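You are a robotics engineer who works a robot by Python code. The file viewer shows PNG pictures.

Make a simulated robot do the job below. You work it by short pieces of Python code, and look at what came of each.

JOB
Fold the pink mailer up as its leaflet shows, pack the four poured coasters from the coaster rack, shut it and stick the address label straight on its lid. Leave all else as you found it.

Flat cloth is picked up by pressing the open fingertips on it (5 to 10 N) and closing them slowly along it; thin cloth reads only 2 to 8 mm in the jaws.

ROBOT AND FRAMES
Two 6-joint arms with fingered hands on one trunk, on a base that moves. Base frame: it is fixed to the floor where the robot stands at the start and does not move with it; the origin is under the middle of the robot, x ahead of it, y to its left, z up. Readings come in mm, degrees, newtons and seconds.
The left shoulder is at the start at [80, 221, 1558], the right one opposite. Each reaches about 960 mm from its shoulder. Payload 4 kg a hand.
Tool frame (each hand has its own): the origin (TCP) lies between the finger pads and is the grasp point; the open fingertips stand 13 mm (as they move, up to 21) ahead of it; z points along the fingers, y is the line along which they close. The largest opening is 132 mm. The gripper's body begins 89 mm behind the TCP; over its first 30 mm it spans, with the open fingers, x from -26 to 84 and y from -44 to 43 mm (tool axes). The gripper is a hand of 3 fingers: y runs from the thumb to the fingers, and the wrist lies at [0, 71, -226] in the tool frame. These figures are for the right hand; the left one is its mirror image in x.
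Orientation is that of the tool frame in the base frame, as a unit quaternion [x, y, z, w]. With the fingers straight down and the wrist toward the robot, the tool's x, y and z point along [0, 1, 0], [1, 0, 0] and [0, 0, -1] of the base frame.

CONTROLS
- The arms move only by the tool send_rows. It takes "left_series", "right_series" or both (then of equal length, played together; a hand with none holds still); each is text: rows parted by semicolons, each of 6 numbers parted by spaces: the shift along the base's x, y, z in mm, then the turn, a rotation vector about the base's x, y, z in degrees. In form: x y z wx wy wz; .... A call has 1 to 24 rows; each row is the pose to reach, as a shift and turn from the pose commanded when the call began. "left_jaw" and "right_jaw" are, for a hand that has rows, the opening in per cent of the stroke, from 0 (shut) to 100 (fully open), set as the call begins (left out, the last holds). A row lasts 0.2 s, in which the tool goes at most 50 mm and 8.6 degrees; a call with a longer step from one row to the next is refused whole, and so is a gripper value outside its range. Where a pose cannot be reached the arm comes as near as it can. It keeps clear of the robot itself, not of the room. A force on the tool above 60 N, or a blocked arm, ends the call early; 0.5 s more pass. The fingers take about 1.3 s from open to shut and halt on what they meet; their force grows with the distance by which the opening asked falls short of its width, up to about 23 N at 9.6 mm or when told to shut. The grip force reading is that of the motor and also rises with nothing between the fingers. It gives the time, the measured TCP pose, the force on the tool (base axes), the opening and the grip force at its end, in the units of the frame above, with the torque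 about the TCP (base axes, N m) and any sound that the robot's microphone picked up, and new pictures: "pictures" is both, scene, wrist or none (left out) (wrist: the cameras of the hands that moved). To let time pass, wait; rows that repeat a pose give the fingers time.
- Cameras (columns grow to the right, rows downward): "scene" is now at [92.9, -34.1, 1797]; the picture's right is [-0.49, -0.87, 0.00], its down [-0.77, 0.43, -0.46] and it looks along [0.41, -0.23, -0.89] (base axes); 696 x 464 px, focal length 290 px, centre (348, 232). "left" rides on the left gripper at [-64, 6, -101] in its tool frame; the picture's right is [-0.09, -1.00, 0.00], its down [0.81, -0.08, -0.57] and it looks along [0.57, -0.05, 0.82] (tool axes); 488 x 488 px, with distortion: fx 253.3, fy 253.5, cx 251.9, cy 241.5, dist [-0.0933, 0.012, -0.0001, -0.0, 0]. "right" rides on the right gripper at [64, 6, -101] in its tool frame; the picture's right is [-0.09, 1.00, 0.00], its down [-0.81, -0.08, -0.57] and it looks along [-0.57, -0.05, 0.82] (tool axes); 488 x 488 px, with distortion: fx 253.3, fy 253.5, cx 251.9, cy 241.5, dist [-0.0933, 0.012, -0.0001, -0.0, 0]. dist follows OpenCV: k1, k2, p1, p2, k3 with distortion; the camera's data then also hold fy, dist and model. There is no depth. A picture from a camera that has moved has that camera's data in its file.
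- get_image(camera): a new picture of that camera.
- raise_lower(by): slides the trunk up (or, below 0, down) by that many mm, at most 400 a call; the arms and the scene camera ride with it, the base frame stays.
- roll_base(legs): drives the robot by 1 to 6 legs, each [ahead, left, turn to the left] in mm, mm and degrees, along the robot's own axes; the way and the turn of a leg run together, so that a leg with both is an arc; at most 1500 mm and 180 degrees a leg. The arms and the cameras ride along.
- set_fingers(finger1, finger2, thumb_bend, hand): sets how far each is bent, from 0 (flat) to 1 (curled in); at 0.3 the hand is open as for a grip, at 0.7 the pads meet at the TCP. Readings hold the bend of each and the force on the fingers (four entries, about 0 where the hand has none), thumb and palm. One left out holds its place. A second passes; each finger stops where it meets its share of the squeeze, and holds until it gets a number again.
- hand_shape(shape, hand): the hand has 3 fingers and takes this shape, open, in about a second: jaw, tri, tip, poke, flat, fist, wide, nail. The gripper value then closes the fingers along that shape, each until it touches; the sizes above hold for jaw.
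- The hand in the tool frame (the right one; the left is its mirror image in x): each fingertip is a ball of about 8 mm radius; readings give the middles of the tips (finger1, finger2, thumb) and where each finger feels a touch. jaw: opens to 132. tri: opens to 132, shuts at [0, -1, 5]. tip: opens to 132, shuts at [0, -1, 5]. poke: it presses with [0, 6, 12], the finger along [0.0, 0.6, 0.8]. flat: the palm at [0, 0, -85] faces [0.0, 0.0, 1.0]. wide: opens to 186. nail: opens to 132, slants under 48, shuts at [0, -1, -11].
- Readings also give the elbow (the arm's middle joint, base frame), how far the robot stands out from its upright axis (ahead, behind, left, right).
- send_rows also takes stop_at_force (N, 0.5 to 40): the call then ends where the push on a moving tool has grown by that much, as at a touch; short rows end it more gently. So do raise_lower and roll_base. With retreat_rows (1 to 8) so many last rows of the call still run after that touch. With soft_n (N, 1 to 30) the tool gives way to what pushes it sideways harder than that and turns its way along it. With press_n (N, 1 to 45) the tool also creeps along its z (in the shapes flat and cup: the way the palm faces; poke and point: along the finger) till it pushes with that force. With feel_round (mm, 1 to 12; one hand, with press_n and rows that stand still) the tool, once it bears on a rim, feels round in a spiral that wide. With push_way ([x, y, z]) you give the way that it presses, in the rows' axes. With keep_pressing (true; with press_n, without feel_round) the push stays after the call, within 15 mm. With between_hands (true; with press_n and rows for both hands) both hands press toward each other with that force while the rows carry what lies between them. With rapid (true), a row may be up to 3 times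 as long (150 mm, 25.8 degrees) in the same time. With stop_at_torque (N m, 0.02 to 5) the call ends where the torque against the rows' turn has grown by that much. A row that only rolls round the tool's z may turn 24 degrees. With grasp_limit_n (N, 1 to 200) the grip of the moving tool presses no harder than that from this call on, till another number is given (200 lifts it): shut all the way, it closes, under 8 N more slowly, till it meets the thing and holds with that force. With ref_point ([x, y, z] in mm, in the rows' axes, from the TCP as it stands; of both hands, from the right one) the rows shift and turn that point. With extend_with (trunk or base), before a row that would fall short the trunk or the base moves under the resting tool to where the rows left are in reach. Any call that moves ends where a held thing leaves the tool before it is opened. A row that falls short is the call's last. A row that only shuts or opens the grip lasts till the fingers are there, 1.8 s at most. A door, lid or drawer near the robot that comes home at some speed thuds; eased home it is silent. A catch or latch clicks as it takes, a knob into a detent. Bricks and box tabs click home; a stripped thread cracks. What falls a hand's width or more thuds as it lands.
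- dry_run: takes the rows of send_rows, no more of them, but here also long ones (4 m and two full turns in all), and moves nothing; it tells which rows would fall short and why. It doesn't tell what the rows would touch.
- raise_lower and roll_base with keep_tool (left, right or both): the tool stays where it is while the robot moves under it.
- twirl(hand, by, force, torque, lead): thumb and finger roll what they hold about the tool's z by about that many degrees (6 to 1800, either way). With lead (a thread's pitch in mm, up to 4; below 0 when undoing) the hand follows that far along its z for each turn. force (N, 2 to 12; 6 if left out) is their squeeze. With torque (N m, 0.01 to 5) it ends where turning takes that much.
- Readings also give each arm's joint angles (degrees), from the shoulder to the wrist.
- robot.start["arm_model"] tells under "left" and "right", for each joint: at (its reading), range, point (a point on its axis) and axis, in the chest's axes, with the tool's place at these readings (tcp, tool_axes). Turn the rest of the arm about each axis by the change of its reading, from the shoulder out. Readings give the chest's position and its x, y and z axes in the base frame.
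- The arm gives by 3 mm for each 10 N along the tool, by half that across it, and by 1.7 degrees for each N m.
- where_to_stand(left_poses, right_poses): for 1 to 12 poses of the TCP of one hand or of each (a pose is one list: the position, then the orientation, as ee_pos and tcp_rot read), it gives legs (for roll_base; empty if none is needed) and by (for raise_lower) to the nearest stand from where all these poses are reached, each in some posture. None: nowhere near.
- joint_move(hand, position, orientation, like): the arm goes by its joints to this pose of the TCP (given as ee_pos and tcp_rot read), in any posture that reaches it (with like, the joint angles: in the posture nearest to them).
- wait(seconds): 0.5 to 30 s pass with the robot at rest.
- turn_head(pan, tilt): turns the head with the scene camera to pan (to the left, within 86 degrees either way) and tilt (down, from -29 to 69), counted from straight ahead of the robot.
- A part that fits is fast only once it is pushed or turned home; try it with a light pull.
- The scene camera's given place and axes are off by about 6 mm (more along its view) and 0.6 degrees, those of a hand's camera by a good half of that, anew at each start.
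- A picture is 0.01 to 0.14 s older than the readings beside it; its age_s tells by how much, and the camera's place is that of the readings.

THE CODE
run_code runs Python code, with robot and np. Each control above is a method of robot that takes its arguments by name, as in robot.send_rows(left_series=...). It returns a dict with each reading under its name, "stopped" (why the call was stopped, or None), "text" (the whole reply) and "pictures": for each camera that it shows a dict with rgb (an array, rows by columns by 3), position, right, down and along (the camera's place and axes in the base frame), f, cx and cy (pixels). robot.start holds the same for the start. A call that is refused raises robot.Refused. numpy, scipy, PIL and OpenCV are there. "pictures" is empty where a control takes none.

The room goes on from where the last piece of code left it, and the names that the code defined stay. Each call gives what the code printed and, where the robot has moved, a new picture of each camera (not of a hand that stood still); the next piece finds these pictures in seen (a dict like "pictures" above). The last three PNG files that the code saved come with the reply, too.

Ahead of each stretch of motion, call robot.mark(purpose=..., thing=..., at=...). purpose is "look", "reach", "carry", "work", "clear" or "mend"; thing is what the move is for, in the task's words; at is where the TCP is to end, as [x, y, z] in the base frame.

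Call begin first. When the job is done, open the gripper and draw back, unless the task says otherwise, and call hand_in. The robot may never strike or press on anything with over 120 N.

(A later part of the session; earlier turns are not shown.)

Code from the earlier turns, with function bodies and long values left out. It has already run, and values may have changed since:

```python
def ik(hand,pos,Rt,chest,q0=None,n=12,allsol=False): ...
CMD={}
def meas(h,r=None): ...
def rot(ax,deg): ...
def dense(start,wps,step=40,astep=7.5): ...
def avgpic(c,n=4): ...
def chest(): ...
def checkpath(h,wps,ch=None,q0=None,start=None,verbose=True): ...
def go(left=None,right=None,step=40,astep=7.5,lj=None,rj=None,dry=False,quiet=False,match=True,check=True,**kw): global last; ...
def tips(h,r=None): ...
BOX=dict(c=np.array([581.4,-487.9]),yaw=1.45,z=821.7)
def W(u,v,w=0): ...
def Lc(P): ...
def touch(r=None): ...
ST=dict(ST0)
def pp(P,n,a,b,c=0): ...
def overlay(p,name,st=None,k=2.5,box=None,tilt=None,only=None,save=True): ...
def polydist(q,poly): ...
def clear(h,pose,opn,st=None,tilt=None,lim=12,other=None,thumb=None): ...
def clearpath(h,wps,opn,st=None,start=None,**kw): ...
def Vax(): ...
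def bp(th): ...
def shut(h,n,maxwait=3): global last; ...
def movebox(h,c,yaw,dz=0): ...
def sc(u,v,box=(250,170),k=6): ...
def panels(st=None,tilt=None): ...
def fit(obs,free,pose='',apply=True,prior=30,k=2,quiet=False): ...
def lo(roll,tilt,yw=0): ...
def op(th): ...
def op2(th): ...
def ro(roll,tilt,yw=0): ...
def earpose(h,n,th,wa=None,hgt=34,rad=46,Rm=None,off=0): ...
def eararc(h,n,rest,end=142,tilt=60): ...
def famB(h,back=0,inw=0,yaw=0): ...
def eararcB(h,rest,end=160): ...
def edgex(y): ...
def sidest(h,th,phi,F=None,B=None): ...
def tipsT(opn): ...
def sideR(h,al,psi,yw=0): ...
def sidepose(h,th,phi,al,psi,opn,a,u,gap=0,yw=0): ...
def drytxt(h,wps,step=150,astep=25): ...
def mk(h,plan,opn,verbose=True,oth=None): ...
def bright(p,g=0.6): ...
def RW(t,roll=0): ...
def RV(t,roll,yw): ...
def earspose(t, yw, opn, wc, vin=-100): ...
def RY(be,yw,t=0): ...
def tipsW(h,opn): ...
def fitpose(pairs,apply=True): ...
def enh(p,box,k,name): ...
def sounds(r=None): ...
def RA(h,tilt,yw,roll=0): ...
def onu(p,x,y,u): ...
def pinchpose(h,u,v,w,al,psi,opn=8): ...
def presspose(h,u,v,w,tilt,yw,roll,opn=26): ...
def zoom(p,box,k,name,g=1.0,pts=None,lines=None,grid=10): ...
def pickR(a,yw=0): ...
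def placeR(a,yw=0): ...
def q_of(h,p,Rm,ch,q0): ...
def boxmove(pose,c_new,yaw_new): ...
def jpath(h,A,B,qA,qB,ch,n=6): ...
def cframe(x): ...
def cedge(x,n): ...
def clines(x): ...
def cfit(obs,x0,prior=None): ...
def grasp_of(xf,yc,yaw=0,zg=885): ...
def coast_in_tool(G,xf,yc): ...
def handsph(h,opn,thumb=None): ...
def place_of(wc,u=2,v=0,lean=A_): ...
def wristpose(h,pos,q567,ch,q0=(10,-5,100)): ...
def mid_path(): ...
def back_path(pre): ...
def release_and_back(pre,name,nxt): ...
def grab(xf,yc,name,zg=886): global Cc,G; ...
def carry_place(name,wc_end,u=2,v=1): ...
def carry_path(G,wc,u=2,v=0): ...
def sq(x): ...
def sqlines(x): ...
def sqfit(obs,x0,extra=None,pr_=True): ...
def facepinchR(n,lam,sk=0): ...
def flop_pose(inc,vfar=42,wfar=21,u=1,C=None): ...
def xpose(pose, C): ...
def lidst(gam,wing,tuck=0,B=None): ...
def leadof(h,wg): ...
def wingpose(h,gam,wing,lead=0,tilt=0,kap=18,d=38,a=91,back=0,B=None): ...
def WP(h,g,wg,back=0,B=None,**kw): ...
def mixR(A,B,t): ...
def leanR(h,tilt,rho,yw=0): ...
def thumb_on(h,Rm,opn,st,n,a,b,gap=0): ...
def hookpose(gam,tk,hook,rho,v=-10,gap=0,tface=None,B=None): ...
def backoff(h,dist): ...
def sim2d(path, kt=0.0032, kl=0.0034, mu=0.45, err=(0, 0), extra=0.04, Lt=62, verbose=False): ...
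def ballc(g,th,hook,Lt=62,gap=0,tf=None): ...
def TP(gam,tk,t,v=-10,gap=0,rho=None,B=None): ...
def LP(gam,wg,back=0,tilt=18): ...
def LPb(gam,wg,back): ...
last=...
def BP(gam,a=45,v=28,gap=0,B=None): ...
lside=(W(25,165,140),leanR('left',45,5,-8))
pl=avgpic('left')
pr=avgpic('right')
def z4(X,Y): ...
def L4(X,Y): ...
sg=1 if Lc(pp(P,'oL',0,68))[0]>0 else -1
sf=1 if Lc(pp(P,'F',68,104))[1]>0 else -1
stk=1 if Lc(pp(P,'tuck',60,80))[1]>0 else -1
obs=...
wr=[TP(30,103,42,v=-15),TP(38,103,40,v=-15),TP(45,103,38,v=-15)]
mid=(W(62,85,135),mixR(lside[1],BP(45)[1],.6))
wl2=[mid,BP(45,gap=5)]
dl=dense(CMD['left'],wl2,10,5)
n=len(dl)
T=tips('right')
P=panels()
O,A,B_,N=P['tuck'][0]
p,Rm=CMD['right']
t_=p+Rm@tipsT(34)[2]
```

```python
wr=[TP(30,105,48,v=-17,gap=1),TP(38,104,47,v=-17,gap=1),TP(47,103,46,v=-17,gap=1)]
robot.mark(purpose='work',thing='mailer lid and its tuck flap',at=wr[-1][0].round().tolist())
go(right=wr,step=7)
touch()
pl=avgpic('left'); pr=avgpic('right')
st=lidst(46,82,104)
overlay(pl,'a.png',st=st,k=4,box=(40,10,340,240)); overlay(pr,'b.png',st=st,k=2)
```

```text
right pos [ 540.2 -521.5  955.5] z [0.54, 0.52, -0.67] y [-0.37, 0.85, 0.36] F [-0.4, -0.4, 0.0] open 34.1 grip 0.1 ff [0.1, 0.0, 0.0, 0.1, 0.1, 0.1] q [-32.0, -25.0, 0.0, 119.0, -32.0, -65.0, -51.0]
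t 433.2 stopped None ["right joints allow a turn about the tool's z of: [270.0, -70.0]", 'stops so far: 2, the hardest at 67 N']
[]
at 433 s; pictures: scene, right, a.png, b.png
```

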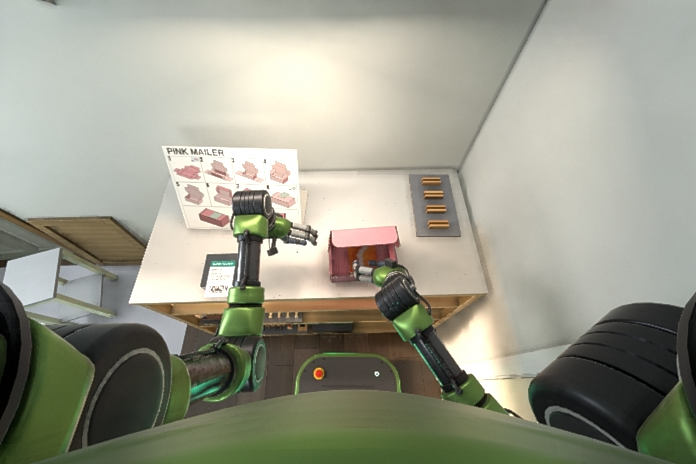

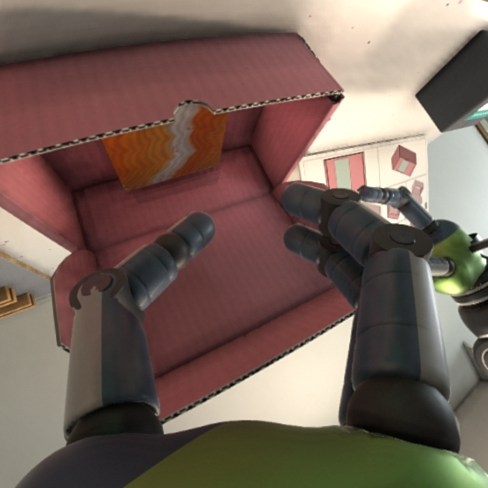

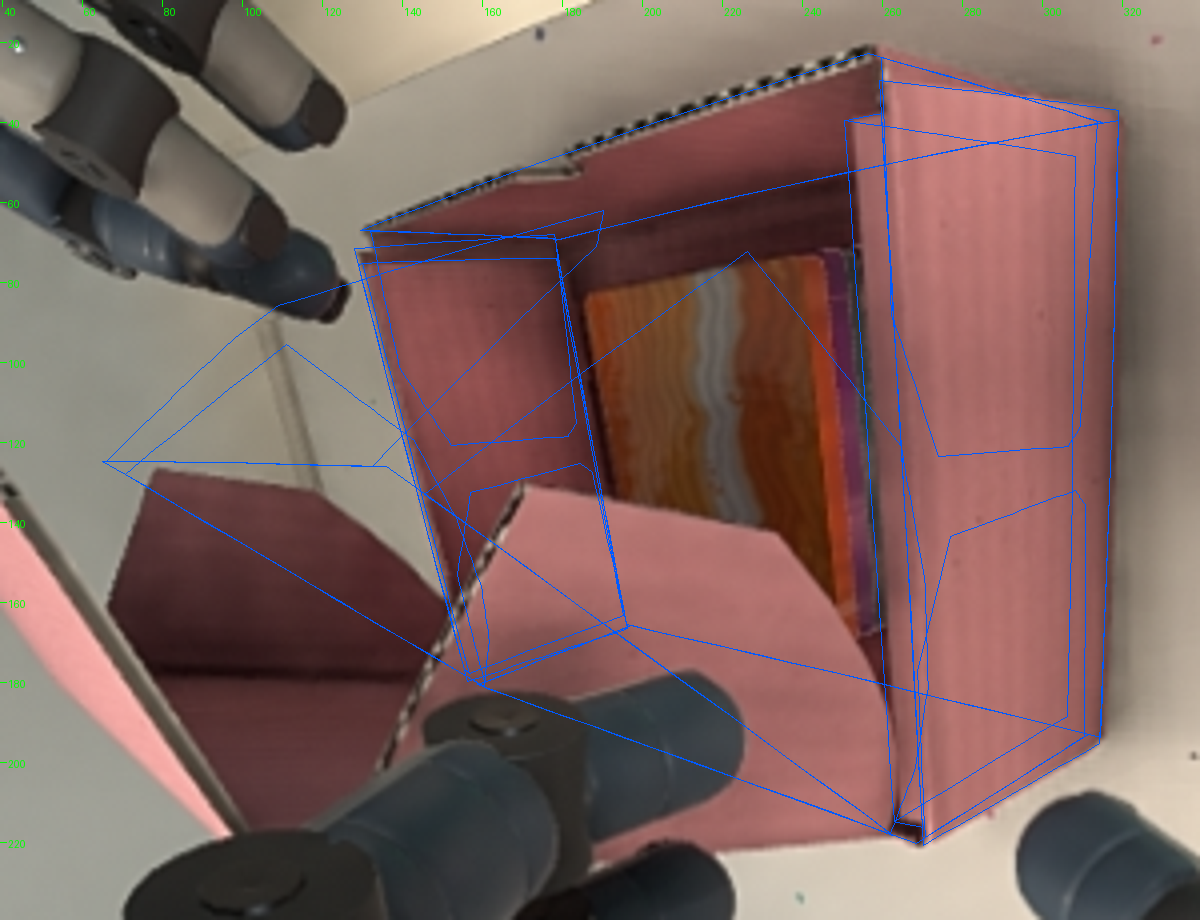

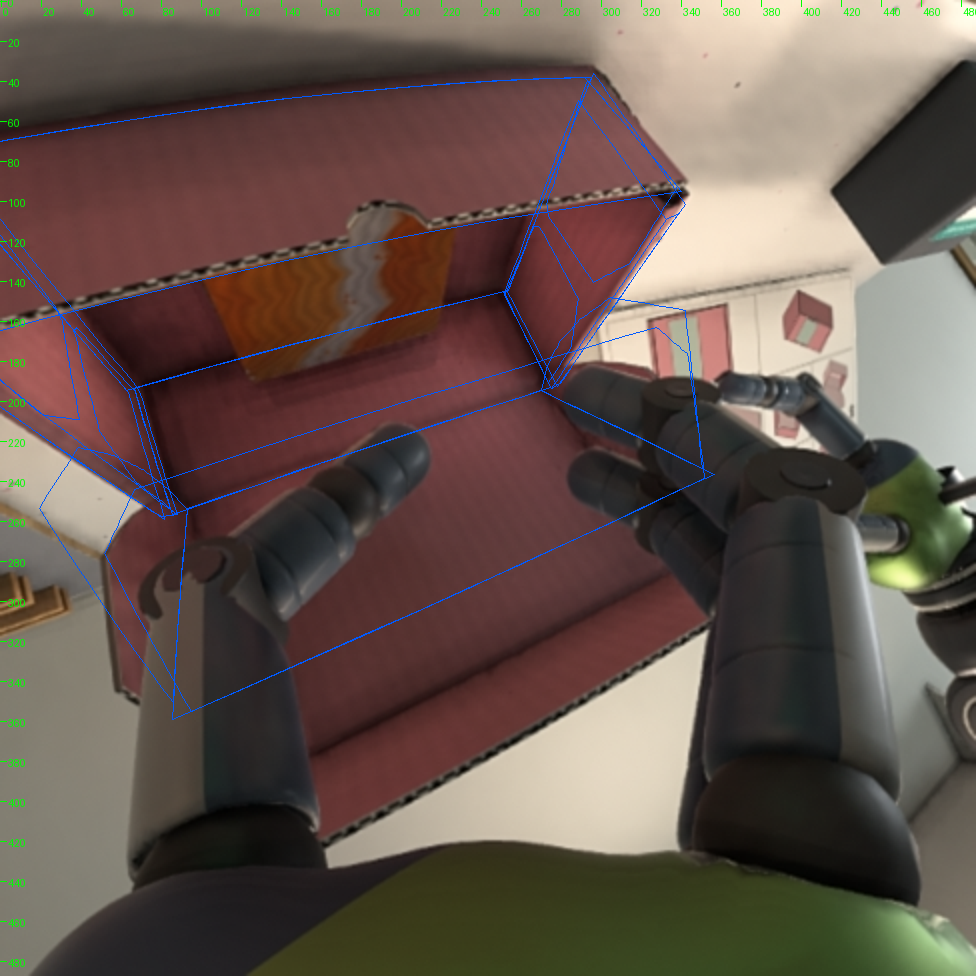

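```python
ST.update(lidst(19,79,55))
Q=lambda X,Y:((40+X/4)*2,(10+Y/4)*2)
obs=[(pl,'F',68,104*sf,*Q(880,63)),(pl,'F',68,-104*sf,*Q(372,238)),
 (pl,'oL',0,-68*sg,*Q(1115,122)),(pl,'oL',0,68*sg,*Q(1098,738)),(pl,'oL',69.5,68*sg,*Q(920,840)),(pl,'oL',69.5,-68*sg,*Q(892,85)),
 (pl,'wL',58,103,*Q(518,486)),(pl,'wL',58,58,*Q(775,535)),(pl,'wR',58,103,*Q(153,468)),(pl,'wR',58,58,*Q(318,490)),
 (pr,'F',68,104*sf,686,188),(pr,'F',68,13*sf,428,227),(pr,'F',68,-13*sf,348,243),
 (pr,'wR',58,58,103,555),(pr,'wR',58,103,118,692)]
fit(obs,['F','B','lid','wL','wR'],'x y yaw',apply=True)
print('gam',ST['lid']+ST['B']-90)
overlay(pl,'a.png',k=3,box=(0,10,340,260)); overlay(pr,'b.png',k=2)
```

```text
{'F': 84.0, 'B': 87.0, 'lid': 23.7, 'wL': 79.8, 'wR': 77.8} {'c': [610.3, -518.2], 'yaw': 4.0, 'z': 822.5, 'pitch': 0, 'roll': 0, 'dz': 0} res [3.79 4.13 2.24 1.93 2.21 2.8  1.2  1.22 1.02 1.72 2.14 5.92 1.45 1.84 1.2 ]
gam 20.69563708652403
at 433 s; pictures: a.png, b.png
```

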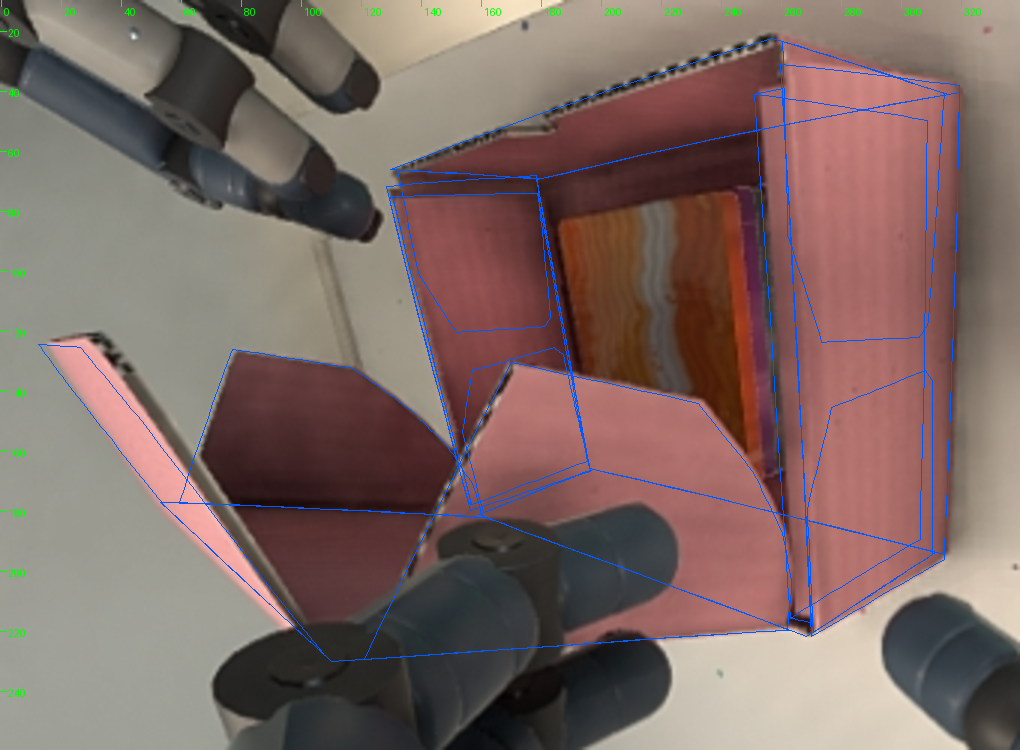

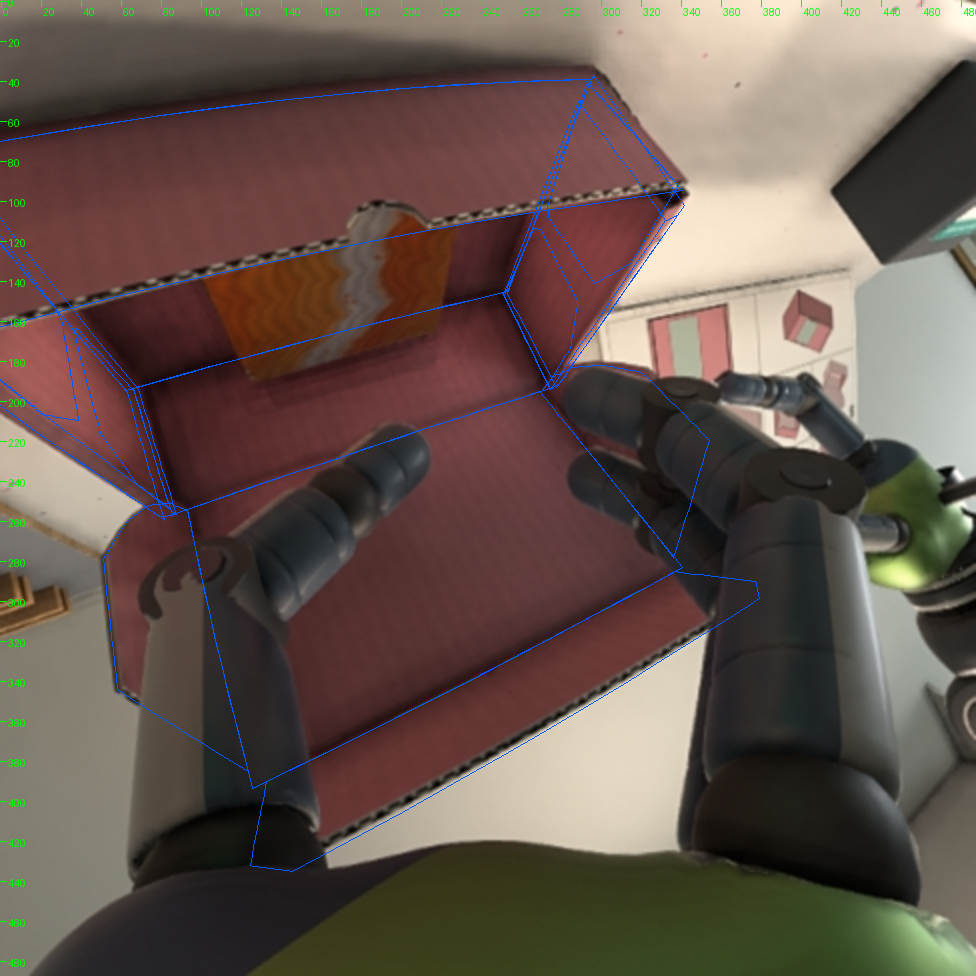

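```python
ST['tuck']=58
def BP2(gam,a,v=40,gap=0,tilt=36,yw=-12,rho=0,tk=58):
    return thumb_on('left',rot(Vax(),rho)@RA('left',tilt,yw,0),34,lidst(gam,82,tk),'lid',a,v,gap)
print(RA('left',36,-12,0).round(2), lside[1].round(2))
for yw in (-12,-25,0):
  for rho in (0,10,20,30):
    ps=BP2(21,105,40,0,yw=yw,rho=rho)
    e,q=ik('left',ps[0],ps[1],chest(),q0=np.array(last['left_joint angles'],float))
    A,nm=handsph('left',34);X=ps[0]+A[:,:3]@ps[1].T;P=panels(lidst(21,80,58));O,A_,B_,N=P['lid'][0]
    d=-(X-O)@N-3-A[:,3]; 
    o=np.argsort(d)[:4]
    print(yw,rho,'ik',round(e,1),q.round(),[(nm[i],round(d[i])) for i in o],ps[1][:,2].round(2))
```

```text
[[ 0.99 -0.11 -0.08]
 [-0.14 -0.8  -0.58]
 [ 0.    0.59 -0.81]] [[ 0.99 -0.12  0.  ]
 [-0.08 -0.71 -0.7 ]
 [ 0.09  0.7  -0.71]]
-12 0 ik 0.0 [ -20.   17.    0.   92.   -4. -110.  -79.] [('cam', -28), ('f1T', -9), ('f12', -7), ('f12', -5)] [-0.08 -0.58 -0.81]
-12 10 ik 2.5 [ -18.   22.    0.   83.    0. -115.  -80.] [('cam', -6), ('f1T', -3), ('thT', -1), ('f12', 0)] [-0.22 -0.59 -0.78]
-12 20 ik 17.4 [ -16.   28.    0.   70.    5. -115.  -82.] [('thT', -1), ('th2', 1), ('f1T', 3), ('th2', 4)] [-0.35 -0.6  -0.72]
-12 30 ik 20.7 [ -15.   40.    0.   46.    7. -115.  -84.] [('thT', -1), ('th2', 2), ('th2', 4), ('th2', 7)] [-0.47 -0.61 -0.64]
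-25 0 ik 0.0 [ -20.   19.    0.   90.   -4. -108.  -92.] [('f1T', -17), ('cam', -15), ('f12', -14), ('f12', -12)] [-0.21 -0.55 -0.81]
-25 10 ik 0.0 [ -18.   25.    0.   80.   -0. -113.  -93.] [('f1T', -10), ('f12', -6), ('f12', -3), ('thT', -1)] [-0.35 -0.56 -0.75]
-25 20 ik 5.5 [ -17.   31.    0.   66.    4. -115.  -94.] [('f1T', -3), ('thT', -1), ('f12', 2), ('th2', 2)] [-0.47 -0.57 -0.68]
-25 30 ik 6.6 [ -16.   40.    0.   47.    7. -115.  -96.] [('thT', -1), ('th2', 2), ('f1T', 4), ('th2', 6)] [-0.58 -0.57 -0.58]
0 0 ik 0.0 [ -21.   15.    0.   95.   -4. -112.  -66.] [('cam', -37), ('cam', -3), ('f1T', -2), ('thT', -1)] [ 0.04 -0.59 -0.81]
0 10 ik 9.8 [ -19.   20.    0.   86.    1. -115.  -68.] [('cam', -15), ('thT', -1), ('th2', 0), ('th2', 1)] [-0.1 -0.6 -0.8]
0 20 ik 27.2 [ -16.   25.    0.   74.    6. -115.  -70.] [('thT', -1), ('th2', 0), ('th2', 2), ('th2', 3)] [-0.24 -0.61 -0.76]
0 30 ik 33.5 [ -15.   41.    0.   43.    8. -115.  -74.] [('thT', -1), ('th2', 1), ('th2', 2), ('th2', 4)] [-0.36 -0.61 -0.7 ]
at 433 s; pictures: none, as the robot has not moved
```

```python
def parts(h,ps,opn,st,n):
    A,nm=handsph(h,opn);X=ps[0]+A[:,:3]@ps[1].T;(O,A_,B_,N),poly=panels(st)[n][0],panels(st)[n][1]
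    v=X-O+1.5*N;d=np.hypot(polydist(np.stack([v@A_,v@B_],1),poly),v@N)-1.5-A[:,3]
    out={}
    for i in np.argsort(d):
        if nm[i] not in out: out[nm[i]]=round(float(d[i]),1)
        if len(out)>=5: break
    return out
q0=np.array(last['left_joint angles'],float)
for tilt in (25,36,45):
 for yw,rho in ((0,0),(5,5),(-5,5),(10,0),(-5,10)):
  for a,v in ((90,62),):
    ps=BP2(21,a,v,0,tilt=tilt,yw=yw,rho=rho)
    e,q=ik('left',ps[0],ps[1],chest(),q0=q0)
    st=lidst(21,80,58)
    print(tilt,yw,rho,'ik',round(e,1),q[5].round(),parts('left',ps,34,st,'lid'),{k:v for k,v in clear('left',ps,34,st).items() if k!='lid'})
```

```text
25 0 0 ik 0.0 -114.0 {'f1T': -4.6, 'f12': -2.3, 'thT': -1.0, 'th2': 0.0, 'th1': 4.3} {'tuck': (2, 'f12'), 'wL': (9, 'th1')}
25 5 5 ik 12.0 -115.0 {'thT': -1.0, 'th2': -0.1, 'f1T': 1.1, 'th1': 3.9, 'f12': 4.2} {'tuck': (9, 'f12'), 'wL': (9, 'th1')}
25 -5 5 ik 2.6 -115.0 {'f1T': -6.1, 'f12': -3.2, 'thT': -1.1, 'th2': 0.8, 'th1': 8.0} {'tuck': (1, 'f12')}
25 10 0 ik 5.8 -115.0 {'th2': -1.0, 'thT': -0.9, 'th1': 0.1, 'f1T': 3.0, 'f12': 5.6} {'tuck': (6, 'th1'), 'wL': (4, 'th1')}
25 -5 10 ik 11.8 -115.0 {'f1T': -3.8, 'thT': -1.1, 'f12': -0.3, 'th2': 1.1, 'th1': 9.5} {'tuck': (3, 'f12')}
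36 0 0 ik 0.0 -110.0 {'f1T': -1.6, 'thT': -1.0, 'th2': -0.4, 'f12': 0.8, 'th1': 2.4} {'tuck': (3, 'f12'), 'wL': (6, 'th1')}
36 5 5 ik 0.0 -114.0 {'thT': -0.9, 'th2': -0.7, 'th1': 1.3, 'f1T': 4.4, 'f12': 7.4} {'tuck': (9, 'f1T'), 'wL': (5, 'th1')}
36 -5 5 ik 0.0 -112.0 {'f1T': -2.0, 'thT': -1.0, 'th2': 0.3, 'f12': 1.1, 'th1': 5.9} {'tuck': (2, 'f1T'), 'wL': (9, 'th1')}
36 10 0 ik 0.0 -111.0 {'th2': -2.6, 'th1': -2.3, 'thT': -0.9, 'f1T': 5.2, 'f12': 7.6} {'tuck': (9, 'th1'), 'wL': (0, 'th1')}
36 -5 10 ik 0.0 -115.0 {'thT': -1.0, 'th2': 0.5, 'f1T': 0.9, 'f12': 4.5, 'th1': 7.0} {'tuck': (4, 'f1T'), 'wL': (10, 'th1')}
45 0 0 ik 0.0 -105.0 {'thT': -0.9, 'th2': -0.8, 'f1T': 0.6, 'th1': 0.7, 'f12': 4.0} {'tuck': (3, 'f1T'), 'wL': (3, 'th1')}
45 5 5 ik 0.0 -109.0 {'th2': -1.8, 'th1': -0.9, 'thT': -0.9, 'f1T': 6.7, 'f12': 9.9} {'tuck': (9, 'f1T'), 'wL': (2, 'th1')}
45 -5 5 ik 0.0 -109.0 {'thT': -1.0, 'th2': -0.1, 'f1T': 1.0, 'th1': 4.0, 'f12': 5.4} {'tuck': (3, 'f1T'), 'wL': (7, 'th1')}
45 10 0 ik 0.0 -105.0 {'th1': -4.4, 'th2': -4.0, 'thT': -0.8, 'f1T': 6.6, 'f12': 9.0} {'tuck': (9, 'f1T'), 'wL': (-2, 'th1')}
45 -5 10 ik 0.0 -112.0 {'thT': -1.0, 'th2': -0.0, 'f1T': 4.4, 'th1': 4.7, 'f12': 8.9} {'tuck': (6, 'f1T'), 'wL': (7, 'th1')}
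at 433 s; pictures: none, as the robot has not moved
```

```python
def BQ(g,gap=0):
    s=np.clip((g-21)/31,0,1)
    return BP2(g,90-25*s-np.clip((g-52)/20,0,1)*5,62-4*s,gap,tilt=45-7*s,yw=-5-5*s,rho=10-10*s)
pre=BQ(21,12)
print(Lc(CMD['left'][0]),Lc(pre[0]))
via=(W(62,135,162),mixR(lside[1],pre[1],.8))
wl3=[via,pre]
Rw=leanR('right',28,28)
rwait=(W(-92,-17,172)-Rw@tipsT(34)[2],Rw)
wr3=[rwait]
clearpath('left',wl3,34); clearpath('right',wr3,34)
checkpath('left',wl3+[BQ(g) for g in (21,30,40,52,62,72)])
for g in (21,30,40,46,52):
    st=lidst(g,82,58)
    print(g,parts('left',BQ(g),34,st,'lid'),clear('left',BQ(g),34,st,other=(rwait,34)),clear('right',rwait,34,st,lim=20))
wf=[TP(52,58,42,v=-17,gap=6),TP(52,70,41,v=-17,gap=0),TP(52,82,40,v=-17),TP(52,93,38,v=-17),TP(52,103,36,v=-17)]
for tk,ps in zip((58,70,82,93,103),wf): print(tk,clear('right',ps,34,lidst(52,84,tk),other=(BQ(52),34)))
wd=[(57,103,32),(63,103,28),(68,102,25),(72,100,22)]
for g,tk,t in wd: print(g,clear('right',TP(g,tk,t,v=-17),34,lidst(g,86,tk),other=(BQ(g),34)),clear('left',BQ(g),34,lidst(g,86,tk)))
checkpath('right',wr3+wf+[TP(g,tk,t,v=-17) for g,tk,t in wd])
```

```text
[ 19.38 163.88 140.  ] [ 61.47  46.93 181.15]
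left clear {'lid': (10, 'thT', 11), 'wL': (11, 'thT', 10)} of 16
right clear {} of 7
left worst 0.0 end q [ -19.   10.    0.   89.   -2. -100.  -78.] min [ -19.   10.    0.   82.   -2. -112.  -91.] max [  -1.   21.    0.   93.    8. -100.  -76.]
21 {'thT': -1.0, 'th2': -0.0, 'f1T': 4.4, 'th1': 4.7, 'f12': 8.9} {'lid': (0, 'thT'), 'tuck': (6, 'f1T'), 'wL': (7, 'th1')} {}
30 {'thT': -1.0, 'th2': 0.4, 'th1': 6.7, 'f1T': 6.8, 'f12': 11.2} {'lid': (0, 'thT'), 'tuck': (11, 'f1T'), 'wL': (10, 'th1')} {}
40 {'thT': -1.0, 'th2': 0.8, 'th1': 8.9, 'f1T': 9.3, 'f12': 14.3} {'lid': (0, 'thT')} {'tuck': (13, 'thT')}
46 {'thT': -1.0, 'th2': 1.0, 'th1': 10.1, 'f1T': 10.6, 'f12': 16.0} {'lid': (0, 'thT')} {}
52 {'thT': -1.0, 'th2': 1.3, 'th1': 11.3, 'f1T': 11.8, 'f12': 17.6} {'lid': (0, 'thT')} {}
58 {'tuck': (6, 'thT')}
70 {'tuck': (0, 'thT')}
82 {'tuck': (0, 'thT')}
93 {'tuck': (0, 'thT')}
103 {'tuck': (0, 'thT')}
57 {'tuck': (0, 'thT')} {'lid': (0, 'thT')}
63 {'tuck': (0, 'thT')} {'lid': (0, 'thT')}
68 {'tuck': (0, 'thT')} {'lid': (0, 'thT')}
72 {'F': (11, 'thT'), 'tuck': (0, 'thT')} {'lid': (0, 'thT')}
right worst 0.0 end q [-37. -27.   0. 111. -43. -56. -36.] min [-37. -27.   0. 111. -43. -88. -64.] max [-30. -20.   0. 130. -22. -56. -36.]
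at 433 s; pictures: none, as the robot has not moved
```

```python
robot.mark(purpose='mend',thing='mailer lid (tuck flap slipped off the thumb)',at=pre[0].round().tolist())
go(left=wl3,right=wr3,step=22,quiet=True)
robot.mark(purpose='work',thing='mailer lid',at=BQ(52)[0].round().tolist())
go(left=[BQ(g) for g in (21,29,37,45,52)],step=8)
touch()
pl=avgpic('left'); pr=avgpic('right'); ps_=avgpic('scene')
st=lidst(52,84,58)
overlay(pl,'a.png',st=st,k=2); overlay(pr,'b.png',st=st,k=2); overlay(ps_,'c.png',st=st,k=8,box=(300,205,425,315))
```

```text
left pos [ 628.8 -473.5  957.7] z [-0.06, -0.62, -0.79] y [-0.08, -0.78, 0.62] F [1.5, 0.9, 1.4] open 35.0 grip 0.1 ff [1.4, 0.0, 0.0, 0.0, 0.0, 0.0] q [-18.0, 10.0, 0.0, 92.0, -2.0, -103.0, -78.0]
t 438.5 stopped None ["left joints allow a turn about the tool's z of: [90.0, -20.0]", 'stops so far: 2, the hardest at 67 N']
['left_touch: [[-15.3, 25.4, 13.7], -, -]']
at 439 s; pictures: scene, right, left, a.png, b.png, c.png
```

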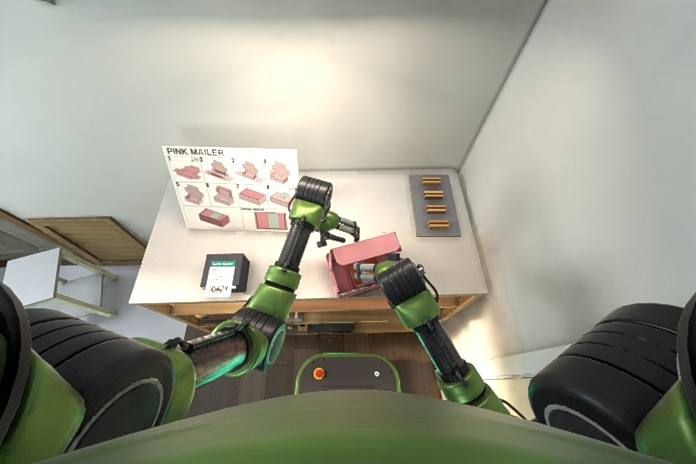

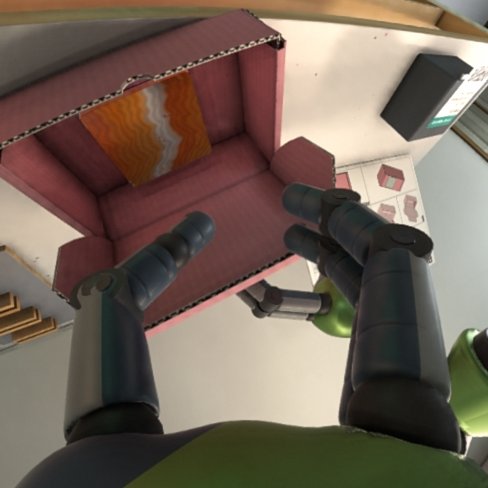

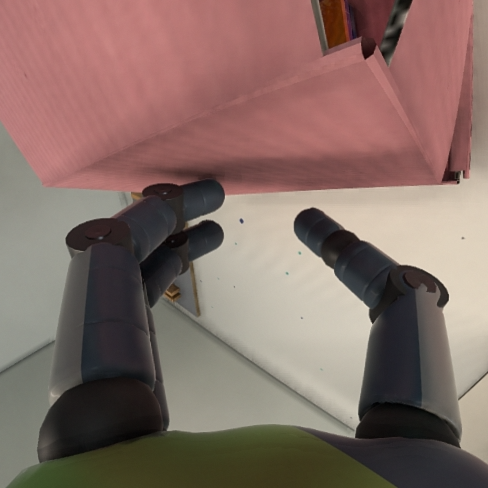

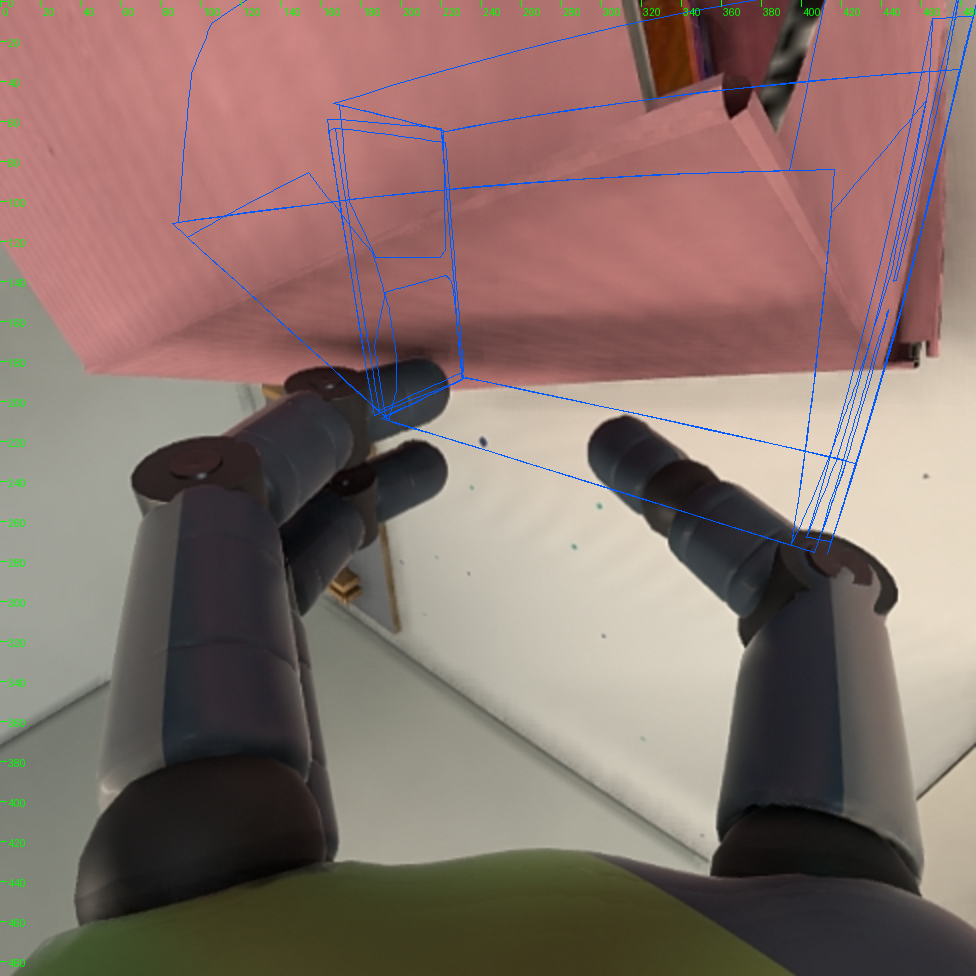

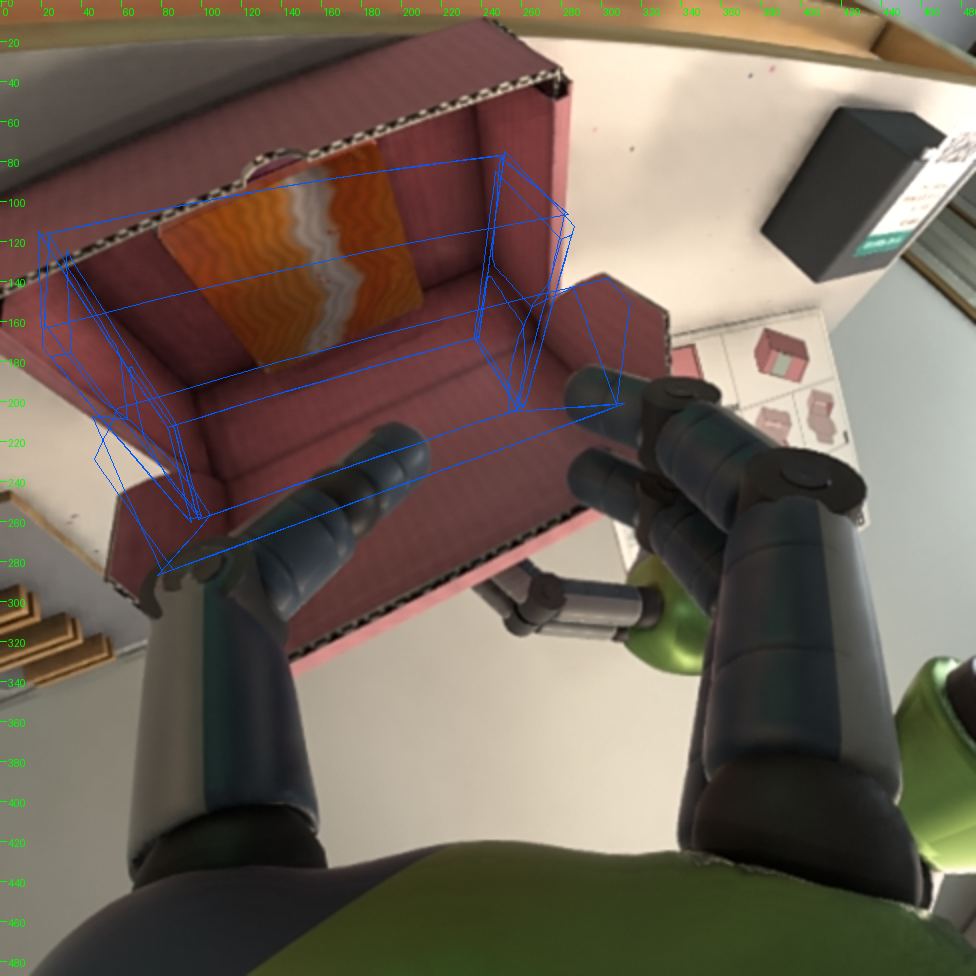

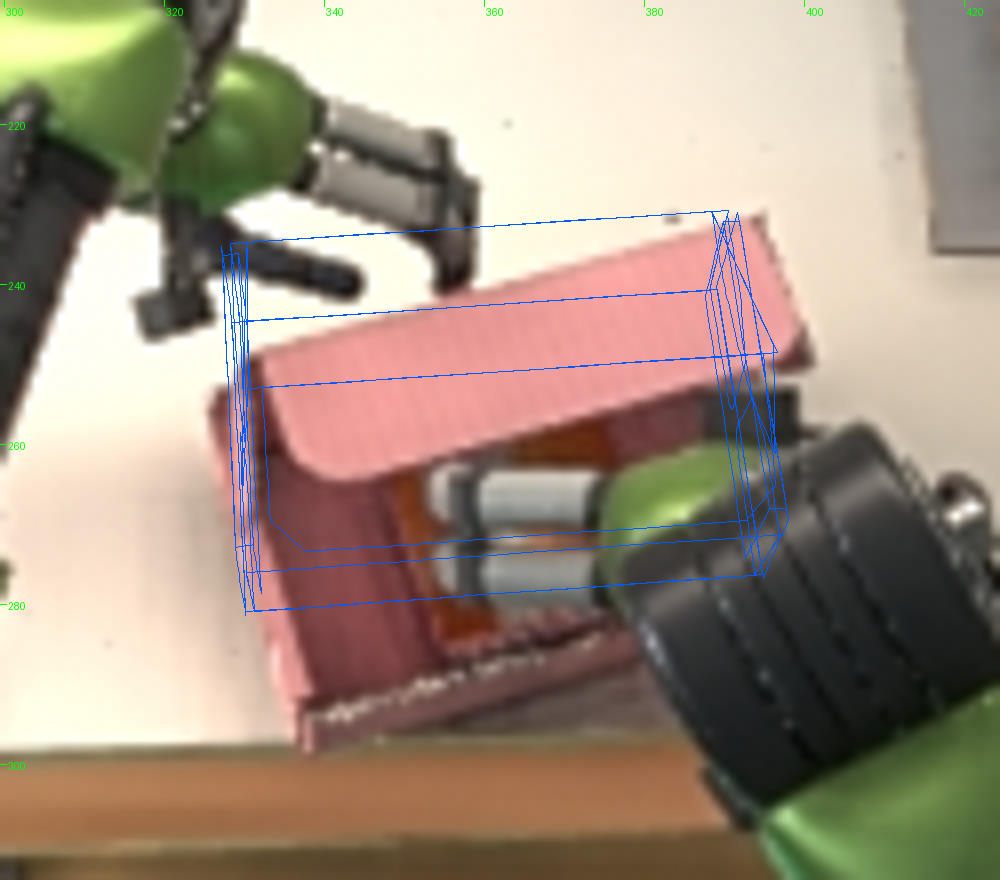

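```python
BOX0={a:np.copy(b) if a=='c' else b for a,b in BOX.items()}
BOX['c']=np.array([575.,-522.]); BOX['yaw']=15; ST.update(lidst(25,80,58))
S8=lambda X,Y:((300+X/8)*2,(205+Y/8)*2)
obs=[(pr,'F',68,104*sf,566,74),(pr,'F',68,13*sf,306,162),(pr,'F',68,-13*sf,245,184),(pr,'F',0,104*sf,492,22),
 (pr,'wL',58,58,604,274),(pr,'wL',58,103,668,314),(pr,'wR',58,58,120,496),(pr,'wR',58,103,108,578),
 (ps_,'tuck',0,92*stk,*S8(262,352)),(ps_,'tuck',0,-92*stk,*S8(752,215)),(ps_,'oL',69.5,68*sg,*S8(208,400)),
 (pl,'tuck',0,-92*stk,85,372),(pl,'tuck',0,92*stk,726,75),(pl,'lid',0,97*stk,905,362)]
fit(obs,['B','lid','wL','wR'],'x y yaw',apply=True)
print('gam',ST['lid']+ST['B']-90)
overlay(pl,'a.png',k=2); overlay(pr,'b.png',k=2); overlay(ps_,'c.png',k=8,box=(300,205,425,315))
P=panels(); print([pp(P,'base',a,b).round() for a in (-66,66) for b in (-107,107)])
O,A,B_,N=P['lid'][0]
for t_ in tips('left'): print([(round(float((t_-O)@a),1)) for a in (A,B_,N)])
```

```text
{'B': 87.6, 'lid': 22.8, 'wL': 82.0, 'wR': 75.9} {'c': [572.0, -519.7], 'yaw': 16.7, 'z': 822.5, 'pitch': 0, 'roll': 0, 'dz': 0} res [1.66 9.74 1.46 4.02 0.91 0.61 2.51 3.71 2.24 1.52 2.17 3.89 0.77 1.35]
gam 20.34702907441897
[array([ 539., -641.,  822.]), array([ 478., -436.,  822.]), array([ 666., -603.,  822.]), array([ 605., -398.,  822.])]
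[81.3, 11.2, -7.4]
[73.5, 2.2, -28.4]
[43.3, 44.3, -21.5]
at 439 s; pictures: a.png, b.png, c.png
```

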